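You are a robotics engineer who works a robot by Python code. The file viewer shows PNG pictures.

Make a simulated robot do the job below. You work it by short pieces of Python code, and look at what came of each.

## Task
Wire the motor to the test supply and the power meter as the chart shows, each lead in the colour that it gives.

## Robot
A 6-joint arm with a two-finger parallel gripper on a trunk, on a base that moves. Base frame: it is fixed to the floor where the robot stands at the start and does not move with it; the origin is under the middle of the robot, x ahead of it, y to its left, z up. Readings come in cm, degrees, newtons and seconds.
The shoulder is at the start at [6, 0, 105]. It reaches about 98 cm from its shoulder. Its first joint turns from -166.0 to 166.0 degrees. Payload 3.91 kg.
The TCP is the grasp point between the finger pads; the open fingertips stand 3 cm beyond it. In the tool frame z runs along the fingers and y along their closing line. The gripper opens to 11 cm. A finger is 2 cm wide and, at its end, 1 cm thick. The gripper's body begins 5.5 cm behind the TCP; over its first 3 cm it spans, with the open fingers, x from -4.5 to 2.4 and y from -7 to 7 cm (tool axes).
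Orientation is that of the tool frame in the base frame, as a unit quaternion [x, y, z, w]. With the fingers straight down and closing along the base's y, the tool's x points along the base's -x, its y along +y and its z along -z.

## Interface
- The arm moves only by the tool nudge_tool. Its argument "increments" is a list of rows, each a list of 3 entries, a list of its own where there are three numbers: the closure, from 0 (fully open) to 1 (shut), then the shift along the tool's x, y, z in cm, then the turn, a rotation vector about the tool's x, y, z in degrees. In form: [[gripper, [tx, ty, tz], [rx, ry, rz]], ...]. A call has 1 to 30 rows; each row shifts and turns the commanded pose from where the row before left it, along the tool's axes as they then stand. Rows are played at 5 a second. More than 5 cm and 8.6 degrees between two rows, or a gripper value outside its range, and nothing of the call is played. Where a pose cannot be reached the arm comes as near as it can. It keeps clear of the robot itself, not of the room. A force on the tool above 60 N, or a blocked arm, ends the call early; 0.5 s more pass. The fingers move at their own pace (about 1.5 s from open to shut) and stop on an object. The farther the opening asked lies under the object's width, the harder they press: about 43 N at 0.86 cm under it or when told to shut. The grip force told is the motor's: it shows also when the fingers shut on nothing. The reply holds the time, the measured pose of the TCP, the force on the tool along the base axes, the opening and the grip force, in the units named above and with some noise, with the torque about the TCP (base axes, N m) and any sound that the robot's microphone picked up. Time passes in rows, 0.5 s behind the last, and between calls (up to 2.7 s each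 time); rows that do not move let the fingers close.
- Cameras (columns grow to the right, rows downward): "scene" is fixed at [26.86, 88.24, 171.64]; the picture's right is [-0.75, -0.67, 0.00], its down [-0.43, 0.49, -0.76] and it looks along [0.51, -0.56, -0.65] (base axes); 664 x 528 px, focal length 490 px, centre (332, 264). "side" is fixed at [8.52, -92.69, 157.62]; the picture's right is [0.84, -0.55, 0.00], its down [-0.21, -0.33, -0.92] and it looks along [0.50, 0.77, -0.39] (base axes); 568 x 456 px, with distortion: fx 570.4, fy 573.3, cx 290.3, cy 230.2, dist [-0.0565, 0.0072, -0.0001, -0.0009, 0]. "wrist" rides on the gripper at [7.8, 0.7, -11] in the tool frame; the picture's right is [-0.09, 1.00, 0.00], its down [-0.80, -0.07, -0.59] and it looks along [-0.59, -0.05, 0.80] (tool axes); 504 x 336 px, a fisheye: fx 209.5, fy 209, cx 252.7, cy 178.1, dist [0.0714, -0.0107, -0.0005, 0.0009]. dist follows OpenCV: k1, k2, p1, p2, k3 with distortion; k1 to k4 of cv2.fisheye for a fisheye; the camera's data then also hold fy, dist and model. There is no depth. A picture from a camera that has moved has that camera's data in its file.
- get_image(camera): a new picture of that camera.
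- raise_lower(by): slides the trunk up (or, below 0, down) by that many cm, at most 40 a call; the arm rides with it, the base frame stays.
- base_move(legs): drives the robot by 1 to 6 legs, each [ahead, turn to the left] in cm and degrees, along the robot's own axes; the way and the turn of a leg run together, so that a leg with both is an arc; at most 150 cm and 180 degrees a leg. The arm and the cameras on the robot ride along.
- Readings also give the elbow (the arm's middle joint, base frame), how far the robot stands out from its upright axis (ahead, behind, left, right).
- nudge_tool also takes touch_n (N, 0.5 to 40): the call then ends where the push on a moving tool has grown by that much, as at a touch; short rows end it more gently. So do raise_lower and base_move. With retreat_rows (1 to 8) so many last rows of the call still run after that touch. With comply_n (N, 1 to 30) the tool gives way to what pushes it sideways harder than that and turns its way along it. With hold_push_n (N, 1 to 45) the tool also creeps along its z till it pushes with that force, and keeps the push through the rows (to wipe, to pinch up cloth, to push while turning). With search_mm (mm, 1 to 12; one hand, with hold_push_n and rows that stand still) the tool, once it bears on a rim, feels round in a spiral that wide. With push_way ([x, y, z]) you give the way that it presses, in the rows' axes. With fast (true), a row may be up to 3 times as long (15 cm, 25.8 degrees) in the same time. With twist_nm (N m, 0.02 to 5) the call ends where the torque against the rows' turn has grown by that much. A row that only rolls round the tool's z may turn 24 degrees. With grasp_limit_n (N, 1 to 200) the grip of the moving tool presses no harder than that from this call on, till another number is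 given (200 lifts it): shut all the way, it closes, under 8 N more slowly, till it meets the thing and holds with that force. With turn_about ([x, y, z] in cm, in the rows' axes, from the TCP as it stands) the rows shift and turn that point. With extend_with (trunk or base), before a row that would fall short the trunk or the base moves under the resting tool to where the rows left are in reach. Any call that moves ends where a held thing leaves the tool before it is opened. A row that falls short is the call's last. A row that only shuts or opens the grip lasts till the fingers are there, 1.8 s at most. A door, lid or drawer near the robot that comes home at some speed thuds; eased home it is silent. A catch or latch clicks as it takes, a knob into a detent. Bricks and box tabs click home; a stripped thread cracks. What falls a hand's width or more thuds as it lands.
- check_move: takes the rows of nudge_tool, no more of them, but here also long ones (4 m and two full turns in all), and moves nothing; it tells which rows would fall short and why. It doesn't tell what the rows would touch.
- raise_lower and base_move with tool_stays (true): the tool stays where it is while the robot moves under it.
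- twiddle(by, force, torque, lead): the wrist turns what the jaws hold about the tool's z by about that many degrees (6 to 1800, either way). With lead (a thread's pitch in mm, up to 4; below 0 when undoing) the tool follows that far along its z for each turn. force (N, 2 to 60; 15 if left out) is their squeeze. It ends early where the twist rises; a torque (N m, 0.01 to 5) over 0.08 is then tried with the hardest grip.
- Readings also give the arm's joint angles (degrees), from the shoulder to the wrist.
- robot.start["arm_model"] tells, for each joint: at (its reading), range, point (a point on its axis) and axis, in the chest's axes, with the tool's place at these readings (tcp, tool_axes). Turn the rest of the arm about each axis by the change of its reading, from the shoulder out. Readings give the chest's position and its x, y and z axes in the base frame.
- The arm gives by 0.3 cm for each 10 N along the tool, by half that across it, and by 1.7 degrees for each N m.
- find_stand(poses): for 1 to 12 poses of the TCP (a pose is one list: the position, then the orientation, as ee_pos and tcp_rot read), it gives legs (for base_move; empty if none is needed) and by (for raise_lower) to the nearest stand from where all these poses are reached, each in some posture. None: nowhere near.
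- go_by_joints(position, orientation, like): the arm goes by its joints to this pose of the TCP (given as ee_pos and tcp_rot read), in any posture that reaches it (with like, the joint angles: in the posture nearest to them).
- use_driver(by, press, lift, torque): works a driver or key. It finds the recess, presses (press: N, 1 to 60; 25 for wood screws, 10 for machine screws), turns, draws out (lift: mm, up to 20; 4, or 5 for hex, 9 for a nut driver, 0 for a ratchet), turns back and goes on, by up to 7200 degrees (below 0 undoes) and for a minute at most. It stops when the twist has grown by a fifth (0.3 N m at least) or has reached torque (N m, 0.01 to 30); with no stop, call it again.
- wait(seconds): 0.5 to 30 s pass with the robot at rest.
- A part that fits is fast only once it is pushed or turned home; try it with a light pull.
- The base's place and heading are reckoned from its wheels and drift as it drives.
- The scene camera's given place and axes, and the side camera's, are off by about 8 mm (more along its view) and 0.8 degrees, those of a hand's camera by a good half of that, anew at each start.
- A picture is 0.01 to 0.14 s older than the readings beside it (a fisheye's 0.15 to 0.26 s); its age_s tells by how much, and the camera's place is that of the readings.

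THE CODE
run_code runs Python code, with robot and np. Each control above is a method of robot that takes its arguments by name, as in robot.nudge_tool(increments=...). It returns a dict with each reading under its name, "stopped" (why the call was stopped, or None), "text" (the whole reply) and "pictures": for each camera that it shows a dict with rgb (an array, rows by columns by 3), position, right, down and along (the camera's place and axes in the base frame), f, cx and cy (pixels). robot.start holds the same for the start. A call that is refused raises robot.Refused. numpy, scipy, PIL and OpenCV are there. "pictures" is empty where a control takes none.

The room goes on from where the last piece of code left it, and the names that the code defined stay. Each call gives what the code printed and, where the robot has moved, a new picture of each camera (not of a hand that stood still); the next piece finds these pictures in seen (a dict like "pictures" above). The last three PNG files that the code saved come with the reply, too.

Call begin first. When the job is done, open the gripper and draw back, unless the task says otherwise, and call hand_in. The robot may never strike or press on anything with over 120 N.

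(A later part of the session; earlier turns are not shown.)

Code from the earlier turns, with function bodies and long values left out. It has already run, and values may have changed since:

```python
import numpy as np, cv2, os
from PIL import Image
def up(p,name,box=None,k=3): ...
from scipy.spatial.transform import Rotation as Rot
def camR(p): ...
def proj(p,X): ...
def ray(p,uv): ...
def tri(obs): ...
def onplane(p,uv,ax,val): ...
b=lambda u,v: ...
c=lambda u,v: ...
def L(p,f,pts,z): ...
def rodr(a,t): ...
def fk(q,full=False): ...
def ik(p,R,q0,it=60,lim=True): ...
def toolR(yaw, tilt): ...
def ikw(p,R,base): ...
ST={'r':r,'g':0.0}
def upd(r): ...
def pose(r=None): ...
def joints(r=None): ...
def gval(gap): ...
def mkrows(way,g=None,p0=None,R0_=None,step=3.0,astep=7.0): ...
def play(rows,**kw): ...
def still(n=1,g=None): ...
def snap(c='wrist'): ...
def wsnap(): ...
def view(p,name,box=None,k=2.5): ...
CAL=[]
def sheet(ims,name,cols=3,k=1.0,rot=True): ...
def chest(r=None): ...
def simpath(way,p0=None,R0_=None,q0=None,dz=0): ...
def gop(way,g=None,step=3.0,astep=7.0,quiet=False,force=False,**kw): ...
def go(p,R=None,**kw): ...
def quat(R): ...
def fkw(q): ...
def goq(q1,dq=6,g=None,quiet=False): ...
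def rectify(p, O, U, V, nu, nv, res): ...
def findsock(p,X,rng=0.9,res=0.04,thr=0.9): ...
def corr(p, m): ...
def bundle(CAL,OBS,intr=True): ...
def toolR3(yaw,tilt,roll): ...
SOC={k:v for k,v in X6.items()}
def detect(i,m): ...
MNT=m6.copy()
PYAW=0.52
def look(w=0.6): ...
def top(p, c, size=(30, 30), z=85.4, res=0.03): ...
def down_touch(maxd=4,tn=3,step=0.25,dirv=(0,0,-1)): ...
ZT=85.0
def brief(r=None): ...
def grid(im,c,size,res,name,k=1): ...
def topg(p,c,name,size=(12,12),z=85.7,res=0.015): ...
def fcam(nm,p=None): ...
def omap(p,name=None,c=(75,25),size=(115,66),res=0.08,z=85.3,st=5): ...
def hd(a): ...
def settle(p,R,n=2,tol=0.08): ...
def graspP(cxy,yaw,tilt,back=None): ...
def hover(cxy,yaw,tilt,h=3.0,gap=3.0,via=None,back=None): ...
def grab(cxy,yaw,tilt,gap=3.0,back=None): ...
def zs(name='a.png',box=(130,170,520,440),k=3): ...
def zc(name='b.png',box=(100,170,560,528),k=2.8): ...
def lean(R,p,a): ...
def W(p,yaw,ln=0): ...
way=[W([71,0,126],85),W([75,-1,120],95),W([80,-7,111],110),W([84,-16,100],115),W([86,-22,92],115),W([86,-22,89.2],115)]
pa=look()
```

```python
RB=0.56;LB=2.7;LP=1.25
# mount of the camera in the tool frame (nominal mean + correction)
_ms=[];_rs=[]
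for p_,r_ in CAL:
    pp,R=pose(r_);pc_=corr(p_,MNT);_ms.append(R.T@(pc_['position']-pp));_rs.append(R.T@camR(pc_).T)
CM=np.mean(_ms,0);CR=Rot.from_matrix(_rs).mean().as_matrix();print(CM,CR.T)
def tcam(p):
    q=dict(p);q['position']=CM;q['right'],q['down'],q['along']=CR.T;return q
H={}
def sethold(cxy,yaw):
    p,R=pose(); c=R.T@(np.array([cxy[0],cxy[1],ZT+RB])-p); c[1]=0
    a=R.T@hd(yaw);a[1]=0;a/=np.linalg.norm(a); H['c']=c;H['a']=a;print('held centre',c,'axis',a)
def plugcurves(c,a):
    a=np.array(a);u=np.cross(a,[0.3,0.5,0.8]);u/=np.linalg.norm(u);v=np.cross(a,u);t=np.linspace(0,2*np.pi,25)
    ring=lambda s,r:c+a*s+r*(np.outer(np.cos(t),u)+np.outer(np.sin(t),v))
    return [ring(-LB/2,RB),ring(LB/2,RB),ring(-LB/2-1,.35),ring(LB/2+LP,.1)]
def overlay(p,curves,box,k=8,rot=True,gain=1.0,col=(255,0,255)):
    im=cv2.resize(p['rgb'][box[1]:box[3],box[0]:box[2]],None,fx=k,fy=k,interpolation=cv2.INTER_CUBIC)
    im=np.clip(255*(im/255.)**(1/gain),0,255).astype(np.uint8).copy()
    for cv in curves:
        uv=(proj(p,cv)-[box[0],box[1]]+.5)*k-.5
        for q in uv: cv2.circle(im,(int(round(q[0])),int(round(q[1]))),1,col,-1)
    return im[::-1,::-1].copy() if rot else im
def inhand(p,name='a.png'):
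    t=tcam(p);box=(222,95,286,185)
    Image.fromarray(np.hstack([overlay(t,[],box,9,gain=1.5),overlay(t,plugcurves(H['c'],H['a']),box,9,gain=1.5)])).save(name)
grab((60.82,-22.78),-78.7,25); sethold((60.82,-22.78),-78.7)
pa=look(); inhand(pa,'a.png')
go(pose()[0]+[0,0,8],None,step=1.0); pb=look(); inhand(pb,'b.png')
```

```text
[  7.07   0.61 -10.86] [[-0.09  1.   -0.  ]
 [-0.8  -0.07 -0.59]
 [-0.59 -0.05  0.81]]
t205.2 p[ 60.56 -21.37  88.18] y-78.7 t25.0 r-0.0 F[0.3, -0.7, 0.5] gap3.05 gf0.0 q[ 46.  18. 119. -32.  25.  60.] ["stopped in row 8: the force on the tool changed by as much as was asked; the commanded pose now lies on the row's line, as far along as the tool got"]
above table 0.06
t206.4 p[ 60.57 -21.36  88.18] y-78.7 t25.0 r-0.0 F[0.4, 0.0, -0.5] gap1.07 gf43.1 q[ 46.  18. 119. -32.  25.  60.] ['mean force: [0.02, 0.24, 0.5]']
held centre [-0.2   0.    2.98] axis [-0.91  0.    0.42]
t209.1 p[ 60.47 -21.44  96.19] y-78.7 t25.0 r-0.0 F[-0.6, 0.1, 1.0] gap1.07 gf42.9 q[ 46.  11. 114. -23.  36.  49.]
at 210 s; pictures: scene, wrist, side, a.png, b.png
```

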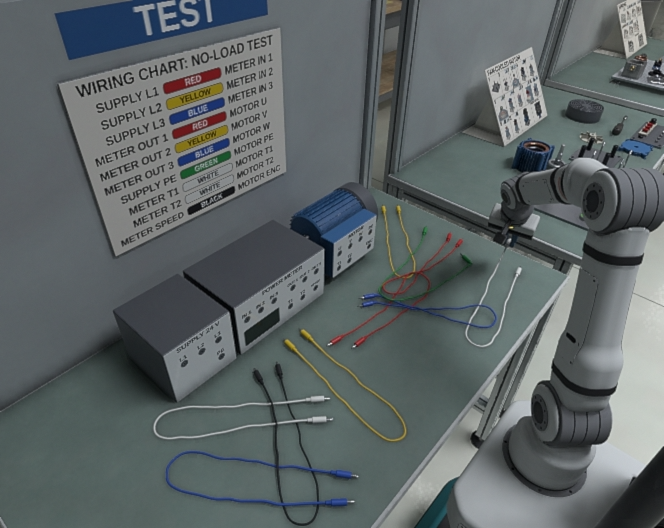

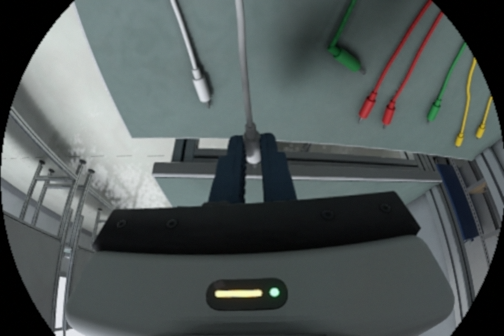

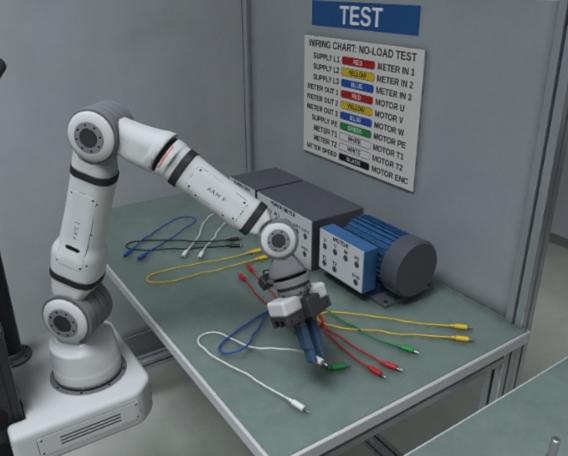

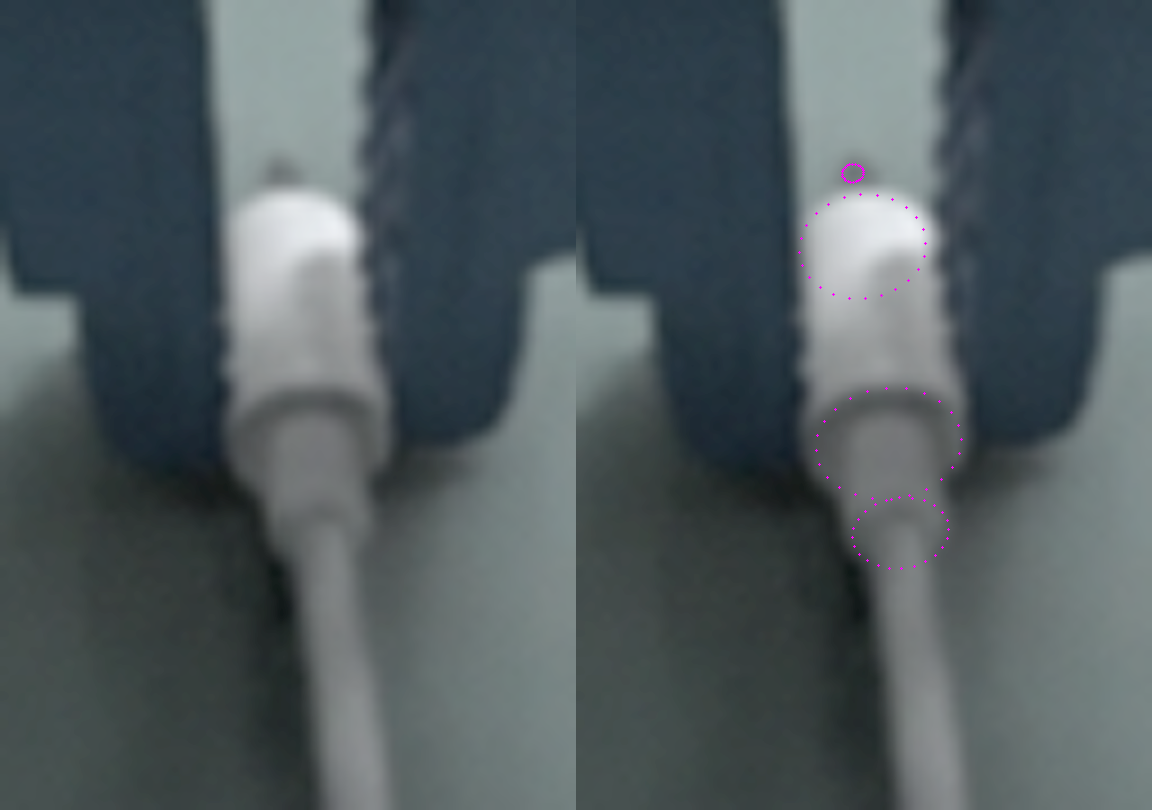

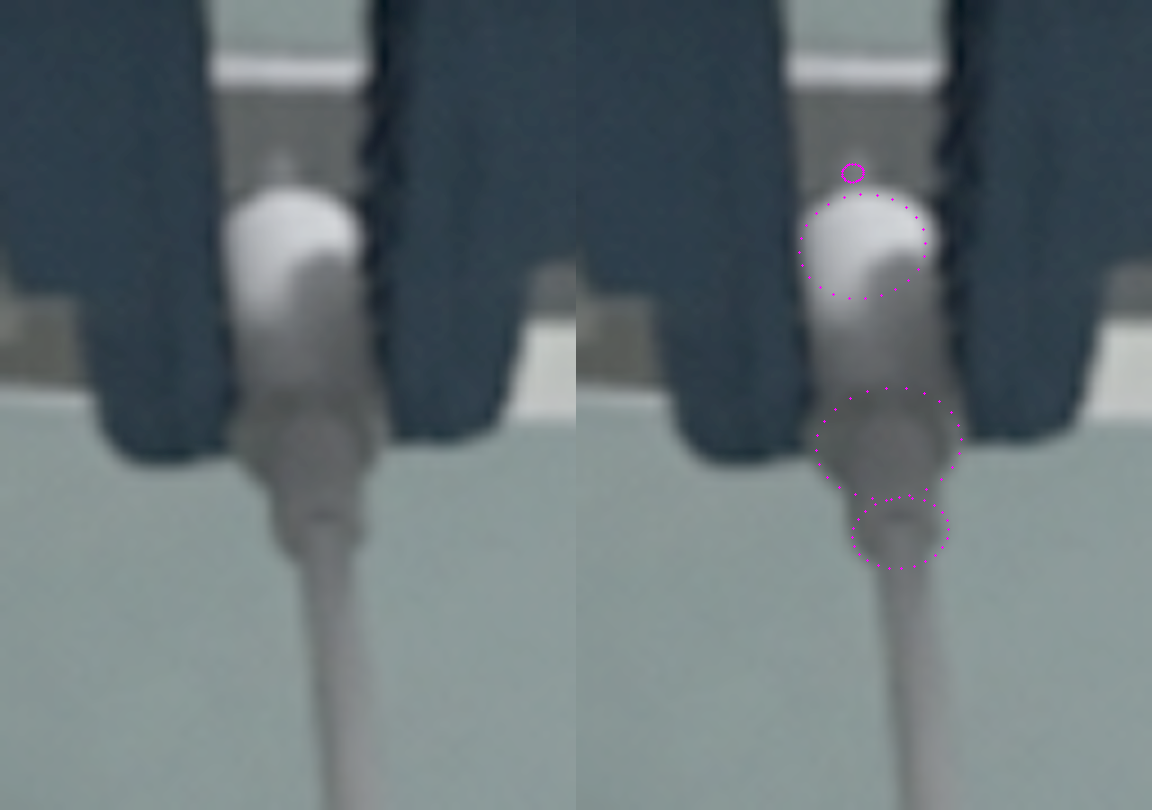

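```python
RB=0.6
NRM=hd(PYAW)
def htilt(): return np.degrees(np.arctan2(H['a'][2],-H['a'][0]))
def tipPose(k,d,dy=0,dz=0):
    R=toolR(PYAW,htilt()); tip=H['c']+H['a']*(LB/2+LP)
    return SOC[k]-NRM*d+[0,dy,dz]-R@tip,R
def tipnow(k):
    p,R=pose();tip=p+R@(H['c']+H['a']*(LB/2+LP));e=tip-SOC[k];return np.array([e@NRM,e@hd(PYAW+90),e[2]])
H['c']=H['c']+toolR(0,25).T@[0,0,0.04]
go([62,-20,114],toolR(-70,15),step=1.5); zs('a.png')
p,R=tipPose('MT2',3)
way=[([74,-2,112],toolR(-20,20)),(p+[-2,0,8],R),(p,R)];print(simpath(way))
gop(way,step=1.5,astep=4); play(still(1)); settle(p,R); print(tipnow('MT2'))
pa=look(); view(pa,'b.png',(150,60,360,220),5)
```

```text
t212.6 p[ 62.02 -19.98 114.05] y-70.2 t14.9 r0.0 F[0.1, 0.2, 0.5] gap1.07 gf43.1 q[47.  8. 87. -6. 71. 25.] 
{'ok': True, 'err': np.float64(0.0), 'margin': np.float64(35.4), 'q6min': np.float64(27.6), 'qend': array([ 12.,  17., 112.,  11.,  28., -21.])}
t221.7 p[82.52  8.82 92.75] y0.0 t25.3 r0.1 F[0.8, 0.4, -0.8] gap1.07 gf43.1 q[ 13.  17. 112.  11.  27. -21.] 
[-2.89 -0.08 -0.05]
at 224 s; pictures: scene, wrist, side, a.png, b.png
```

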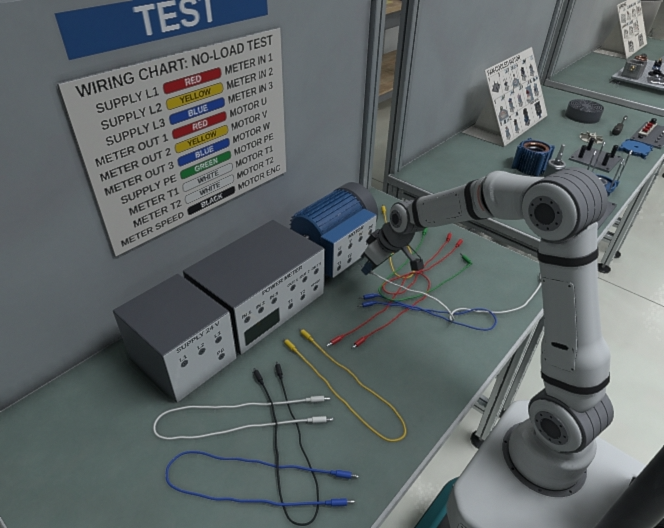

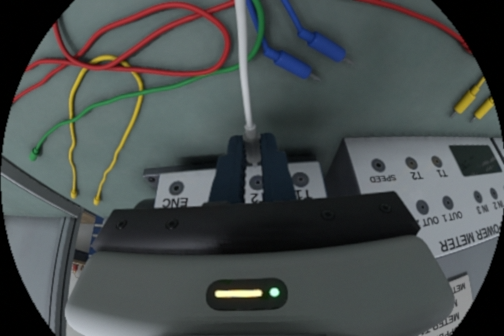

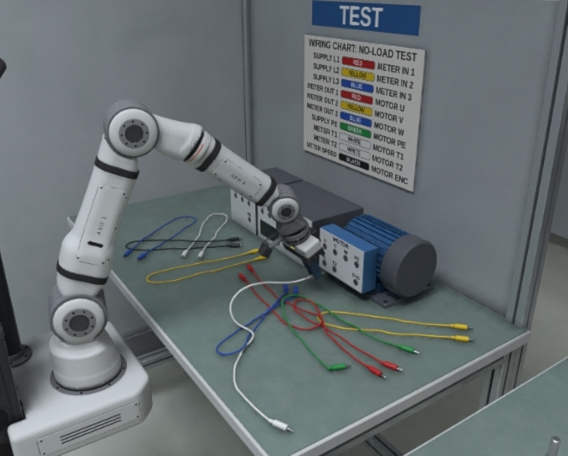

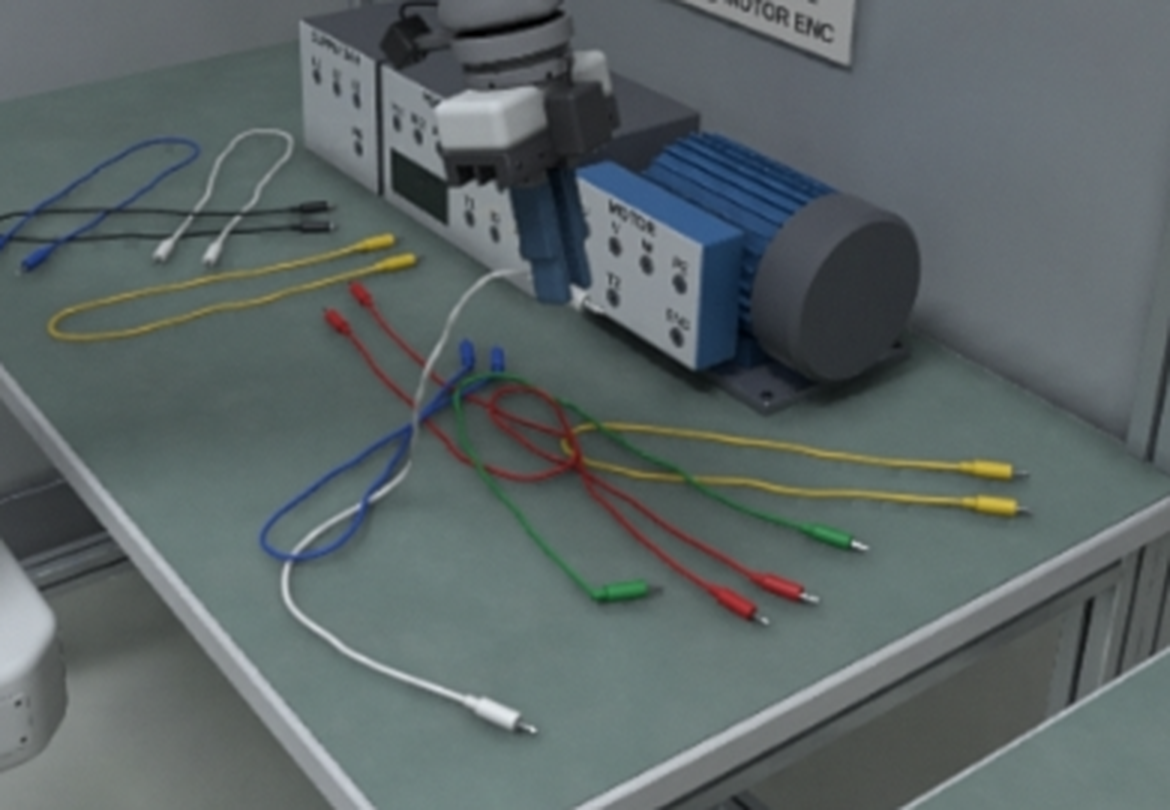

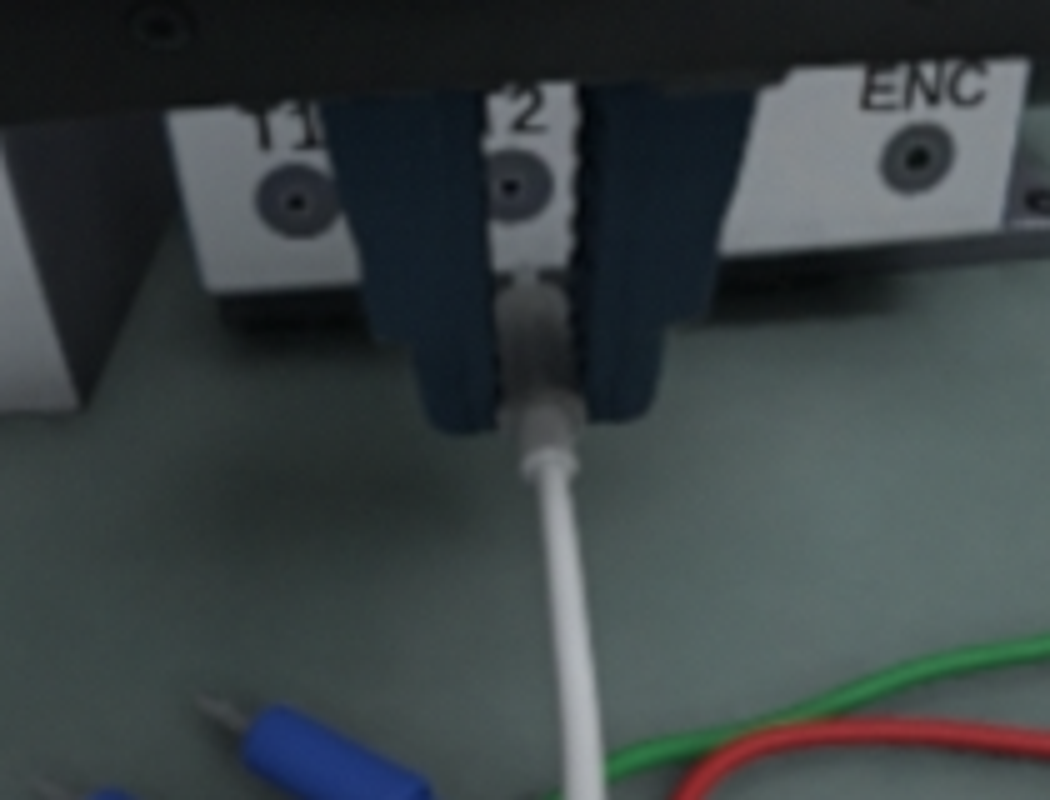

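```python
USED=set()
def vis_tip(p,k,verbose=True):
    Rt=camR(p).T@CR.T; pt=p['position']-Rt@CM; tip=pt+Rt@(H['c']+H['a']*(LB/2+LP))
    ds=[]
    for kk,X in SOC.items():
        uv=proj(p,X)[0]
        if kk in USED or not(60<uv[0]<444 and 8<uv[1]<205) or np.linalg.norm(X-p['position'])>28: continue
        f=findsock(p,X,rng=0.5,thr=0.96)
        if f: ds.append((kk,(f[2]-X)[1:]))
    d=np.median([x for _,x in ds],0) if ds else np.zeros(2)
    e=tip-SOC[k];e=np.array([e@NRM,e@hd(PYAW+90)-d[0],e[2]-d[1]])
    if verbose: print('seen',[(a,x.round(2).tolist()) for a,x in ds],'tip off',e)
    return e
def shift(v,**kw):
    p,R=pose(); return play([[ST['g'],[float(x) for x in R.T@np.array(v,float)],[0,0,0]]],**kw)
def align(k,d=1.0):
    p,R=tipPose(k,d); go(p,R,step=1.0,quiet=True); play(still(1))
    for i in range(3):
        pa=look(0.5); e=vis_tip(pa,k)
        if np.hypot(e[1],e[2])<0.05: break
        shift([0,-e[1],-e[2]])
    return pa,e
pa,e=align('MT2',0.8); print(tipnow('MT2'))
inhand(pa,'a.png')
def fwd(d,tn,step=0.1):
    p,R=pose(); n=int(round(d/step)); r=play([[ST['g'],[float(x) for x in R.T@NRM*step],[0,0,0]]]*n,touch_n=tn); return r
fwd(2.2,4); brief(); print(tipnow('MT2'))
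pb=look(); brief(); inhand(pb,'b.png')
```

```text
seen [('OUT2', [0.13, 0.01]), ('T2', [0.13, -0.01]), ('SPEED', [0.11, -0.0]), ('MT1', [0.08, -0.02]), ('ENC', [0.07, -0.01])] tip off [-0.99 -0.03  0.07]
seen [('OUT2', [0.13, 0.01]), ('T2', [0.13, -0.01]), ('SPEED', [0.11, -0.01]), ('MT1', [0.08, -0.02]), ('ENC', [0.07, -0.02])] tip off [-0.99 -0.03  0.07]
seen [('OUT2', [-0.06, -0.05]), ('T2', [-0.08, -0.04]), ('SPEED', [-0.06, -0.04]), ('MT1', [-0.05, -0.04]), ('ENC', [0.0, -0.01])] tip off [-0.93  0.08 -0.02]
[-0.89  0.03 -0.06]
t231.9 p[86.04  9.04 92.83] y0.8 t24.6 r-0.2 F[3.5, -0.1, 0.7] gap1.07 gf42.9 q[ 11.  21. 105.   9.  30. -18.] ["stopped in row 17: the force on the tool changed by as much as was asked; the commanded pose now lies on the row's line, as far along as the tool got"]
[ 0.55  0.07 -0.01]
t232.5 p[85.99  9.02 92.82] y0.6 t24.8 r0.2 F[1.7, 0.9, -0.9] gap1.07 gf43.0 q[ 12.  21. 105.  10.  30. -20.] ['mean force: [2.71, 0.09, -1.07]']
at 232 s; pictures: scene, wrist, side, a.png, b.png
```

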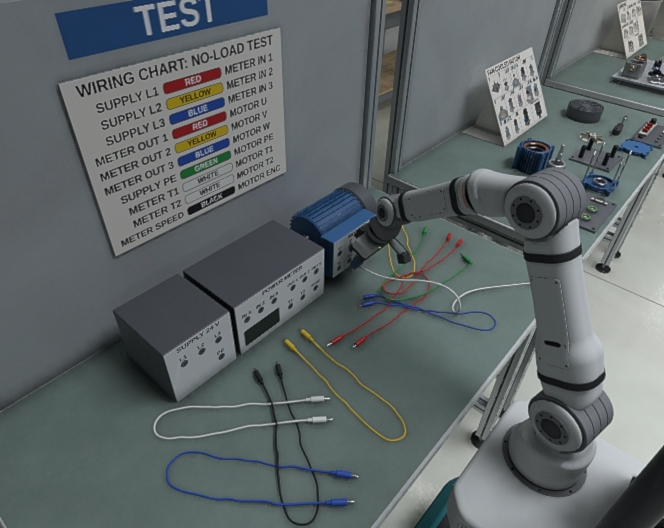

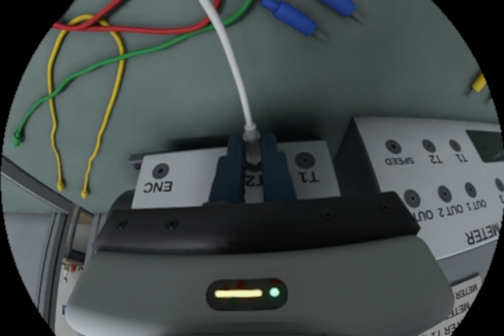

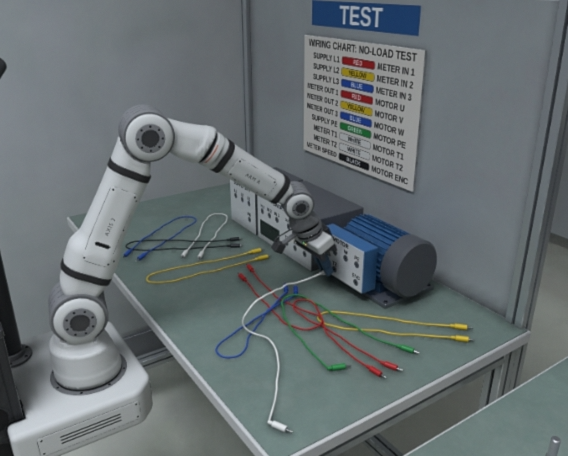

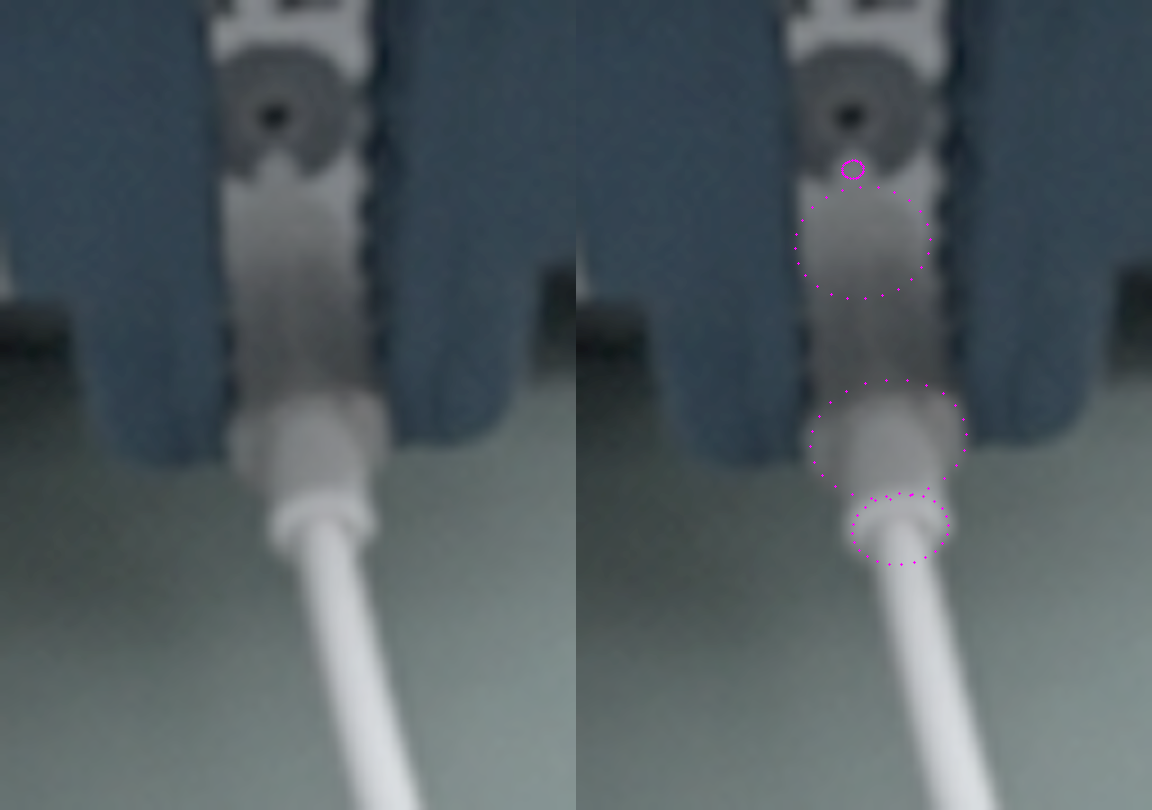

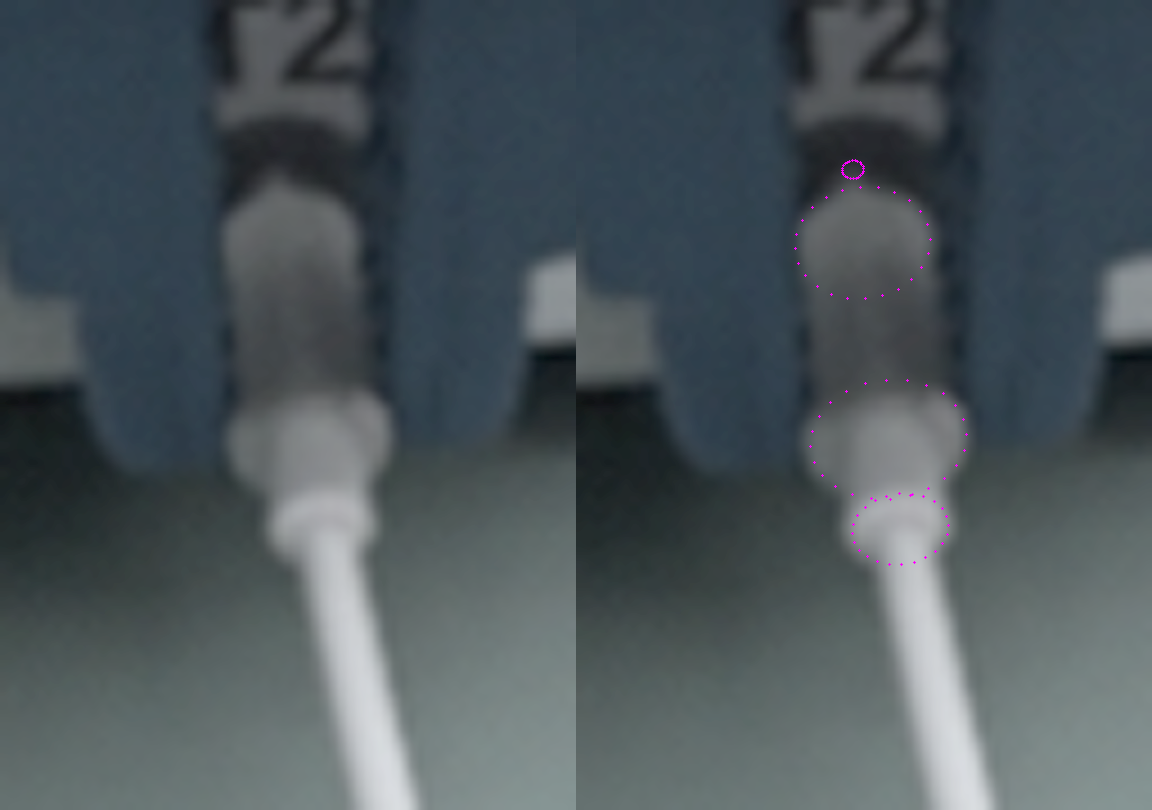

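```python
def mf(r=None):
    r=r or ST['r']; return np.array(r.get('mean force',r['contact_force']))
def pushlog(k,n,step=0.12,fmax=16):
    for i in range(n):
        p,R=pose(); r=play([[ST['g'],[float(x) for x in R.T@NRM*step],[0,0,0]]]+still(3))
        ex=[l for l in r['text'].split('\n') if 'sound' in l or 'click' in l or 'hear' in l]
        print(tipnow(k),mf(),r['moment'],ex)
        if -mf()[0]>fmax: break
pushlog('MT2',10)
pb=look(); brief(); inhand(pb,'b.png')
```

```text
[ 0.51  0.05 -0.  ] [-0.71  0.3  -1.98] [0.01, 0.08, 0.04] []
[ 0.58  0.06 -0.01] [-2.96 -0.15 -1.79] [0.0, 0.16, 0.03] []
[ 0.82  0.02 -0.08] [-3.01  0.17 -1.82] [-0.01, 0.12, -0.02] []
[ 0.79  0.01 -0.07] [-4.27 -0.48 -1.35] [-0.01, 0.15, -0.03] []
[ 0.81  0.01 -0.07] [-5.47 -1.12 -1.77] [-0.02, 0.2, -0.06] []
[ 0.99 -0.02 -0.07] [-7.01 -0.74 -2.91] [-0.04, 0.31, -0.04] []
[ 1.17 -0.05 -0.09] [-9.56 -0.66 -1.58] [0.0, 0.28, 0.0] []
[ 1.18 -0.06 -0.09] [-10.48  -2.17  -1.92] [-0.06, 0.3, -0.06] []
[ 1.16 -0.01 -0.03] [-7.98 -0.75 -2.13] [-0.01, 0.28, -0.03] []
[ 1.47 -0.01  0.02] [-7.98 -0.55 -2.6 ] [-0.01, 0.27, 0.01] ['heard: snap']
t242.1 p[86.98  8.97 92.9 ] y0.6 t24.1 r0.1 F[-7.7, -0.2, -2.9] gap1.07 gf42.9 q[ 11.  22. 103.   9.  32. -18.] ['mean force: [-7.86, -0.46, -2.49]']
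at 242 s; pictures: scene, wrist, side, b.png
```

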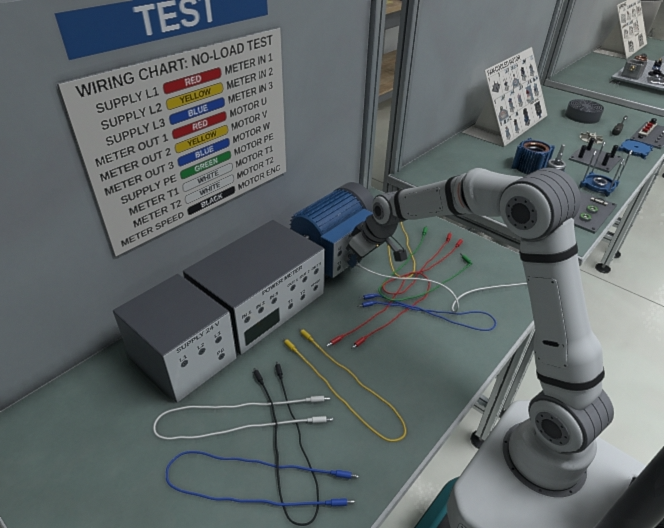

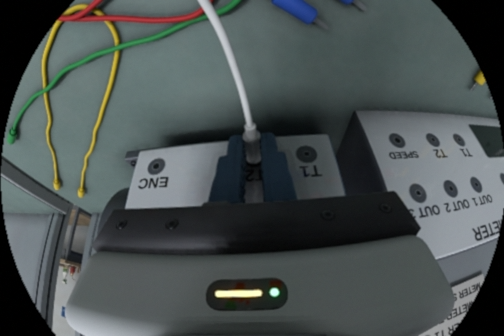

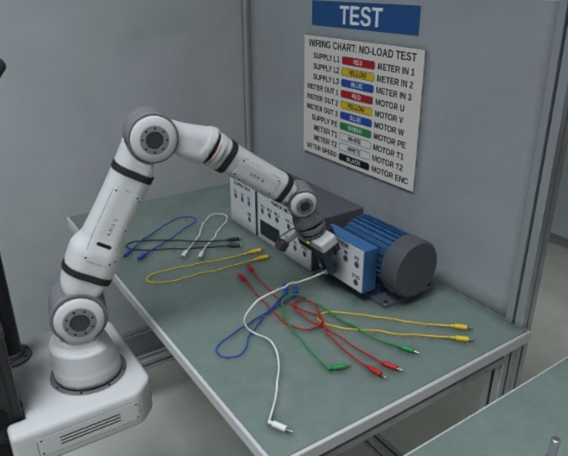

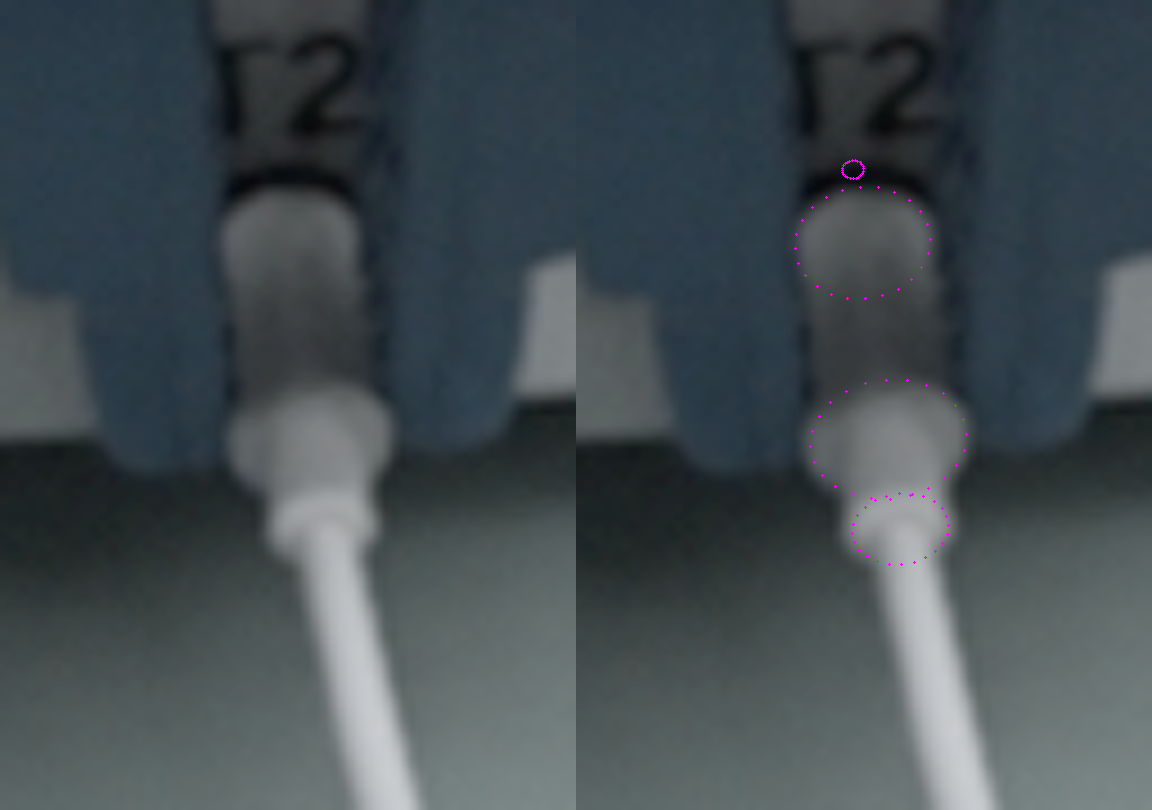

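```python
pushlog('MT2',3,0.1,14)
print('back'); 
for i in range(8):
    pushlog('MT2',1,-0.1)
    if mf()[0]>2.0: break
```

```text
[ 1.47 -0.01  0.02] [-9.33 -0.64 -2.5 ] [-0.04, 0.28, -0.01] []
[ 1.48 -0.02  0.03] [-10.92   1.05  -2.1 ] [0.03, 0.33, 0.0] []
[1.48 0.   0.03] [-12.9   -0.24  -2.17] [-0.01, 0.36, 0.0] []
back
[ 1.48 -0.    0.03] [-11.01   1.02  -2.02] [-0.03, 0.31, 0.03] []
[ 1.49 -0.01  0.04] [-11.23   0.56  -2.39] [0.05, 0.34, 0.0] []
[ 1.48 -0.02  0.03] [-7.94  0.76 -2.69] [0.0, 0.27, 0.01] []
[ 1.48 -0.01  0.03] [-4.27  0.72 -2.74] [0.01, 0.17, 0.01] []
[1.48 0.   0.03] [-2.25  1.51 -2.72] [0.02, 0.14, 0.03] []
[ 1.48 -0.01  0.04] [ 2.58  0.53 -2.66] [0.04, 0.02, 0.04] []
at 250 s; pictures: scene, wrist, side
```

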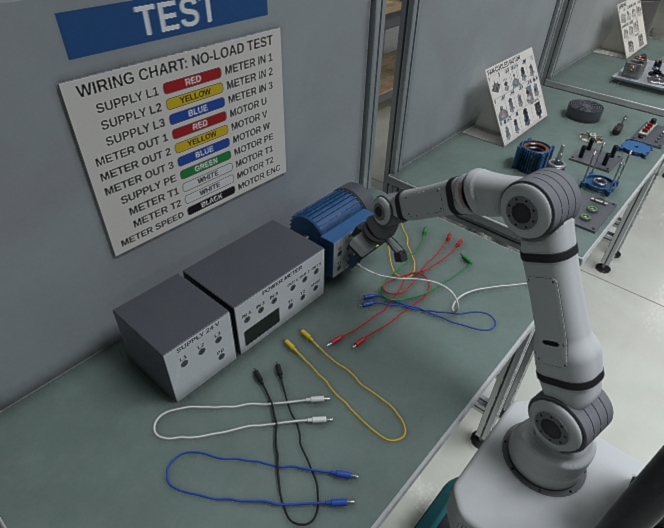

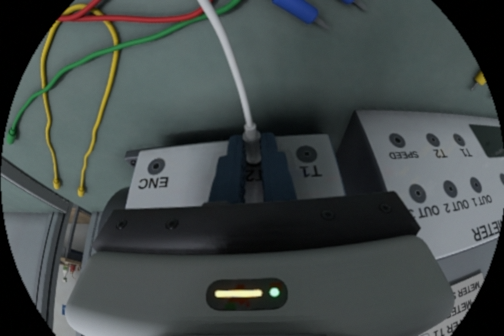

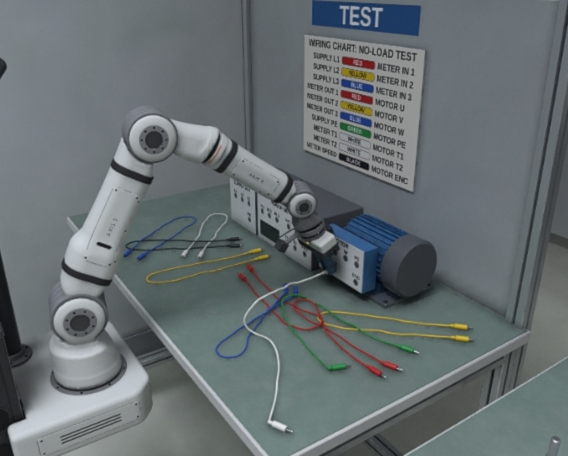

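```python
def release(k,gap=2.6,up_=7):
    play(still(3,gval(gap))); p,R=pose()
    gop([(p+[-0.8,0,2.5],None),(p+[-3,0,up_+3],None)],step=1.0); USED.add(k)
pushlog('MT2',1,0.12)
release('MT2')
pa=look(); view(pa,'b.png',(150,20,360,200),5)
omap(fcam('side'),'a.png')
```

```text
[ 1.48 -0.01  0.04] [-0.8   0.27 -2.29] [0.03, 0.08, 0.02] []
t255.0 p[ 84.01   9.08 102.9 ] y0.6 t24.7 r-0.0 F[-0.1, 0.3, 0.1] gap2.6 gf0.0 q[ 12.  13. 100.   7.  43. -16.]
at 256 s; pictures: scene, wrist, side, b.png, a.png
```

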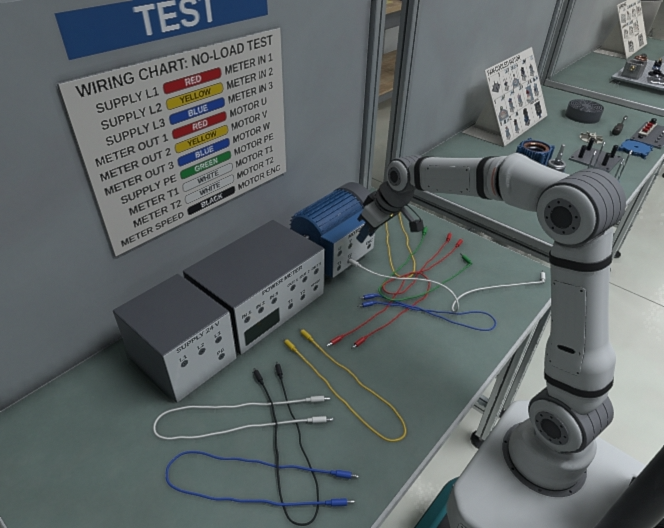

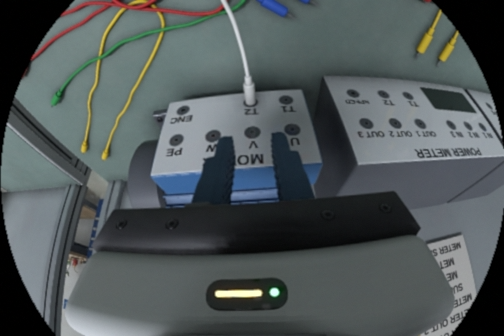

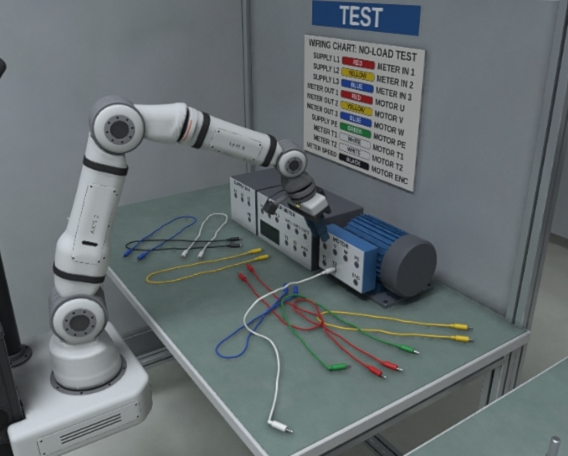

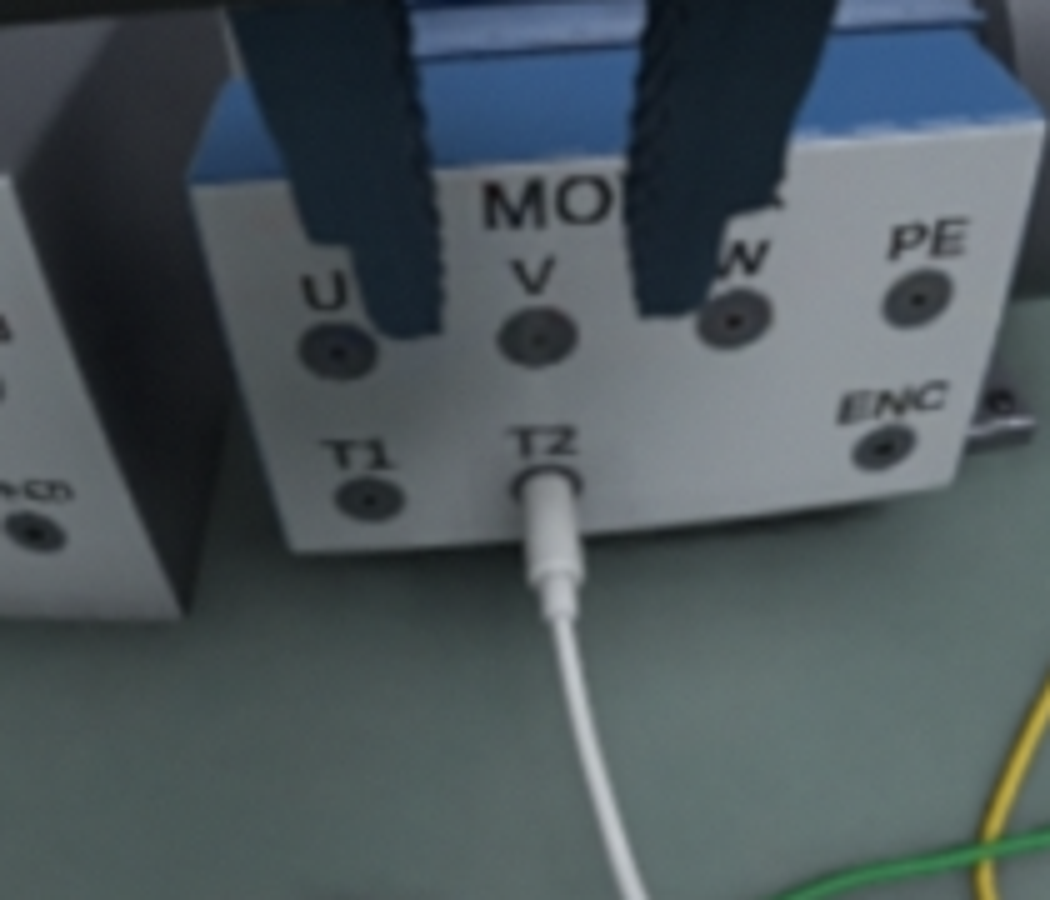

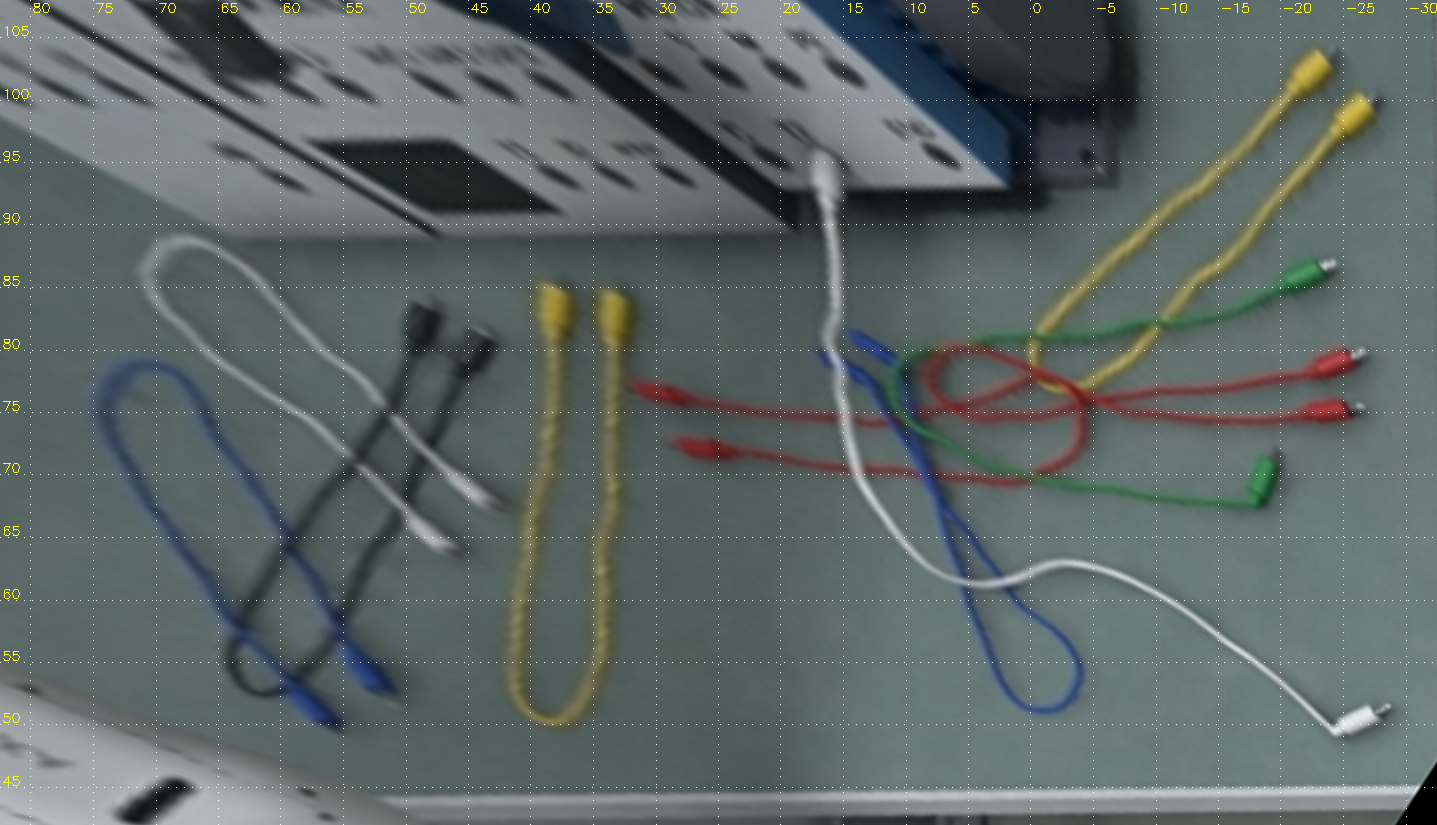

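```python
def feat(im,col):
    f=im.astype(np.float32);R_,G_,B_=f[...,0],f[...,1],f[...,2]
    return {'r':R_-(G_+B_)/2,'g':G_-(R_+B_)/2,'b':B_-(R_+G_)/2,'y':(R_+G_)/2-B_,'w':2*R_-G_*1.0,'k':-(2*G_-R_)}[col]
def silmask(p,c3,yaw,res,n):
    a=hd(yaw);t=np.linspace(0,2*np.pi,24,endpoint=False);u=hd(yaw+90);v=np.array([0,0,1.])
    ring=lambda s,r:c3+a*s+r*(np.outer(np.cos(t),u)+np.outer(np.sin(t),v))
    M=np.zeros((n*4,n*4),np.uint8);Ms=[]
    for s0,s1,r in((-LB/2,LB/2,RB),(-LB/2-1,-LB/2,.36)):
        X=np.r_[ring(s0,r),ring(s1,r)];d=X-p['position'];X=p['position']+d*((c3[2]-p['position'][2])/d[:,2])[:,None]
        uv=np.c_[-(X[:,1]-c3[1]),-(X[:,0]-c3[0])]/res*4+(n*4-1)/2
        cv2.fillConvexPoly(M,cv2.convexHull(np.round(uv).astype(np.int32)),255)
    return cv2.resize(M,(n,n),interpolation=cv2.INTER_AREA).astype(np.float32)/255
def findplug(p,cxy,yaw,col,rng=1.8,yr=40,name='a.png',z=None):
    z=z or ZT+RB;res=0.04;n=161;N=n+2*int(rng/res);c3=np.array([cxy[0],cxy[1],z])
    for it,(yaws) in enumerate((np.arange(-yr,yr+1,5),np.arange(-5,5.1,1))):
        im,_=rectify(p,c3,[0,-1,0],[1,0,0],N,N,res);f=feat(im,col);best=None
        for dy in yaws:
            M=silmask(p,c3,yaw+dy,res,n);K=M-cv2.GaussianBlur(M,(0,0),(0.3 if it==0 else 0.15)/res)
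            C=cv2.matchTemplate(f,K,cv2.TM_CCORR)/np.abs(K).sum()*2;i,j=np.unravel_index(C.argmax(),C.shape)
            if best is None or C[i,j]>best[0]:best=(C[i,j],yaw+dy,i,j)
        sc,yaw,i,j=best;m=(N-n)/2;c3=c3+[-(i-m)*res,-(j-m)*res,0];N=n+20
    print('plug',c3[:2],'yaw',round(yaw,1),'score',round(float(sc),1))
    if name:
        sz=(12,12);r2=0.02;im=top(p,c3,sz,z,r2);im=(255*(im/255.)**(1/1.3)).astype(np.uint8);g=grid(im,c3,sz,r2,None)
        M=silmask(p,c3,yaw,r2,im.shape[0]);cs,_=cv2.findContours((M>.5).astype(np.uint8),cv2.RETR_EXTERNAL,cv2.CHAIN_APPROX_NONE);cv2.drawContours(g,cs,-1,(255,0,255),1)
        Image.fromarray(np.hstack([im,g])).save(name)
    return c3[:2],float(yaw)
def survey(cxy,yaw,col,tyaw=None,h=94,zs_=103,ahead=5,name='a.png',**kw):
    ty=yaw if tyaw is None else tyaw; p=np.array([cxy[0],cxy[1],h])+hd(ty)*ahead; R=toolR(ty,0); p0,_=pose()
    zz=max(zs_,h)
    gop([([p0[0],p0[1],max(zz,p0[2])],None),([p[0],p[1],zz],R),(p,R)],g=gval(6),quiet=True)
    ST['pic']=look(0.8); brief(); return findplug(ST['pic'],cxy,yaw,col,name=name,**kw)
cxy,yw=survey((50.3,-26.2),-65,'w')
```

```text
t261.0 p[ 52.57 -30.77  94.12] y-64.9 t-0.0 r0.0 F[0.2, 0.8, -0.1] gap6.04 gf0.1 q[64. 25. 93.  0. 62.  1.] ['mean force: [0.1, -0.02, -0.02]']
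plug [ 50.3  -26.44] yaw -66.0 score 68.6
at 261 s; pictures: scene, wrist, side, a.png
```

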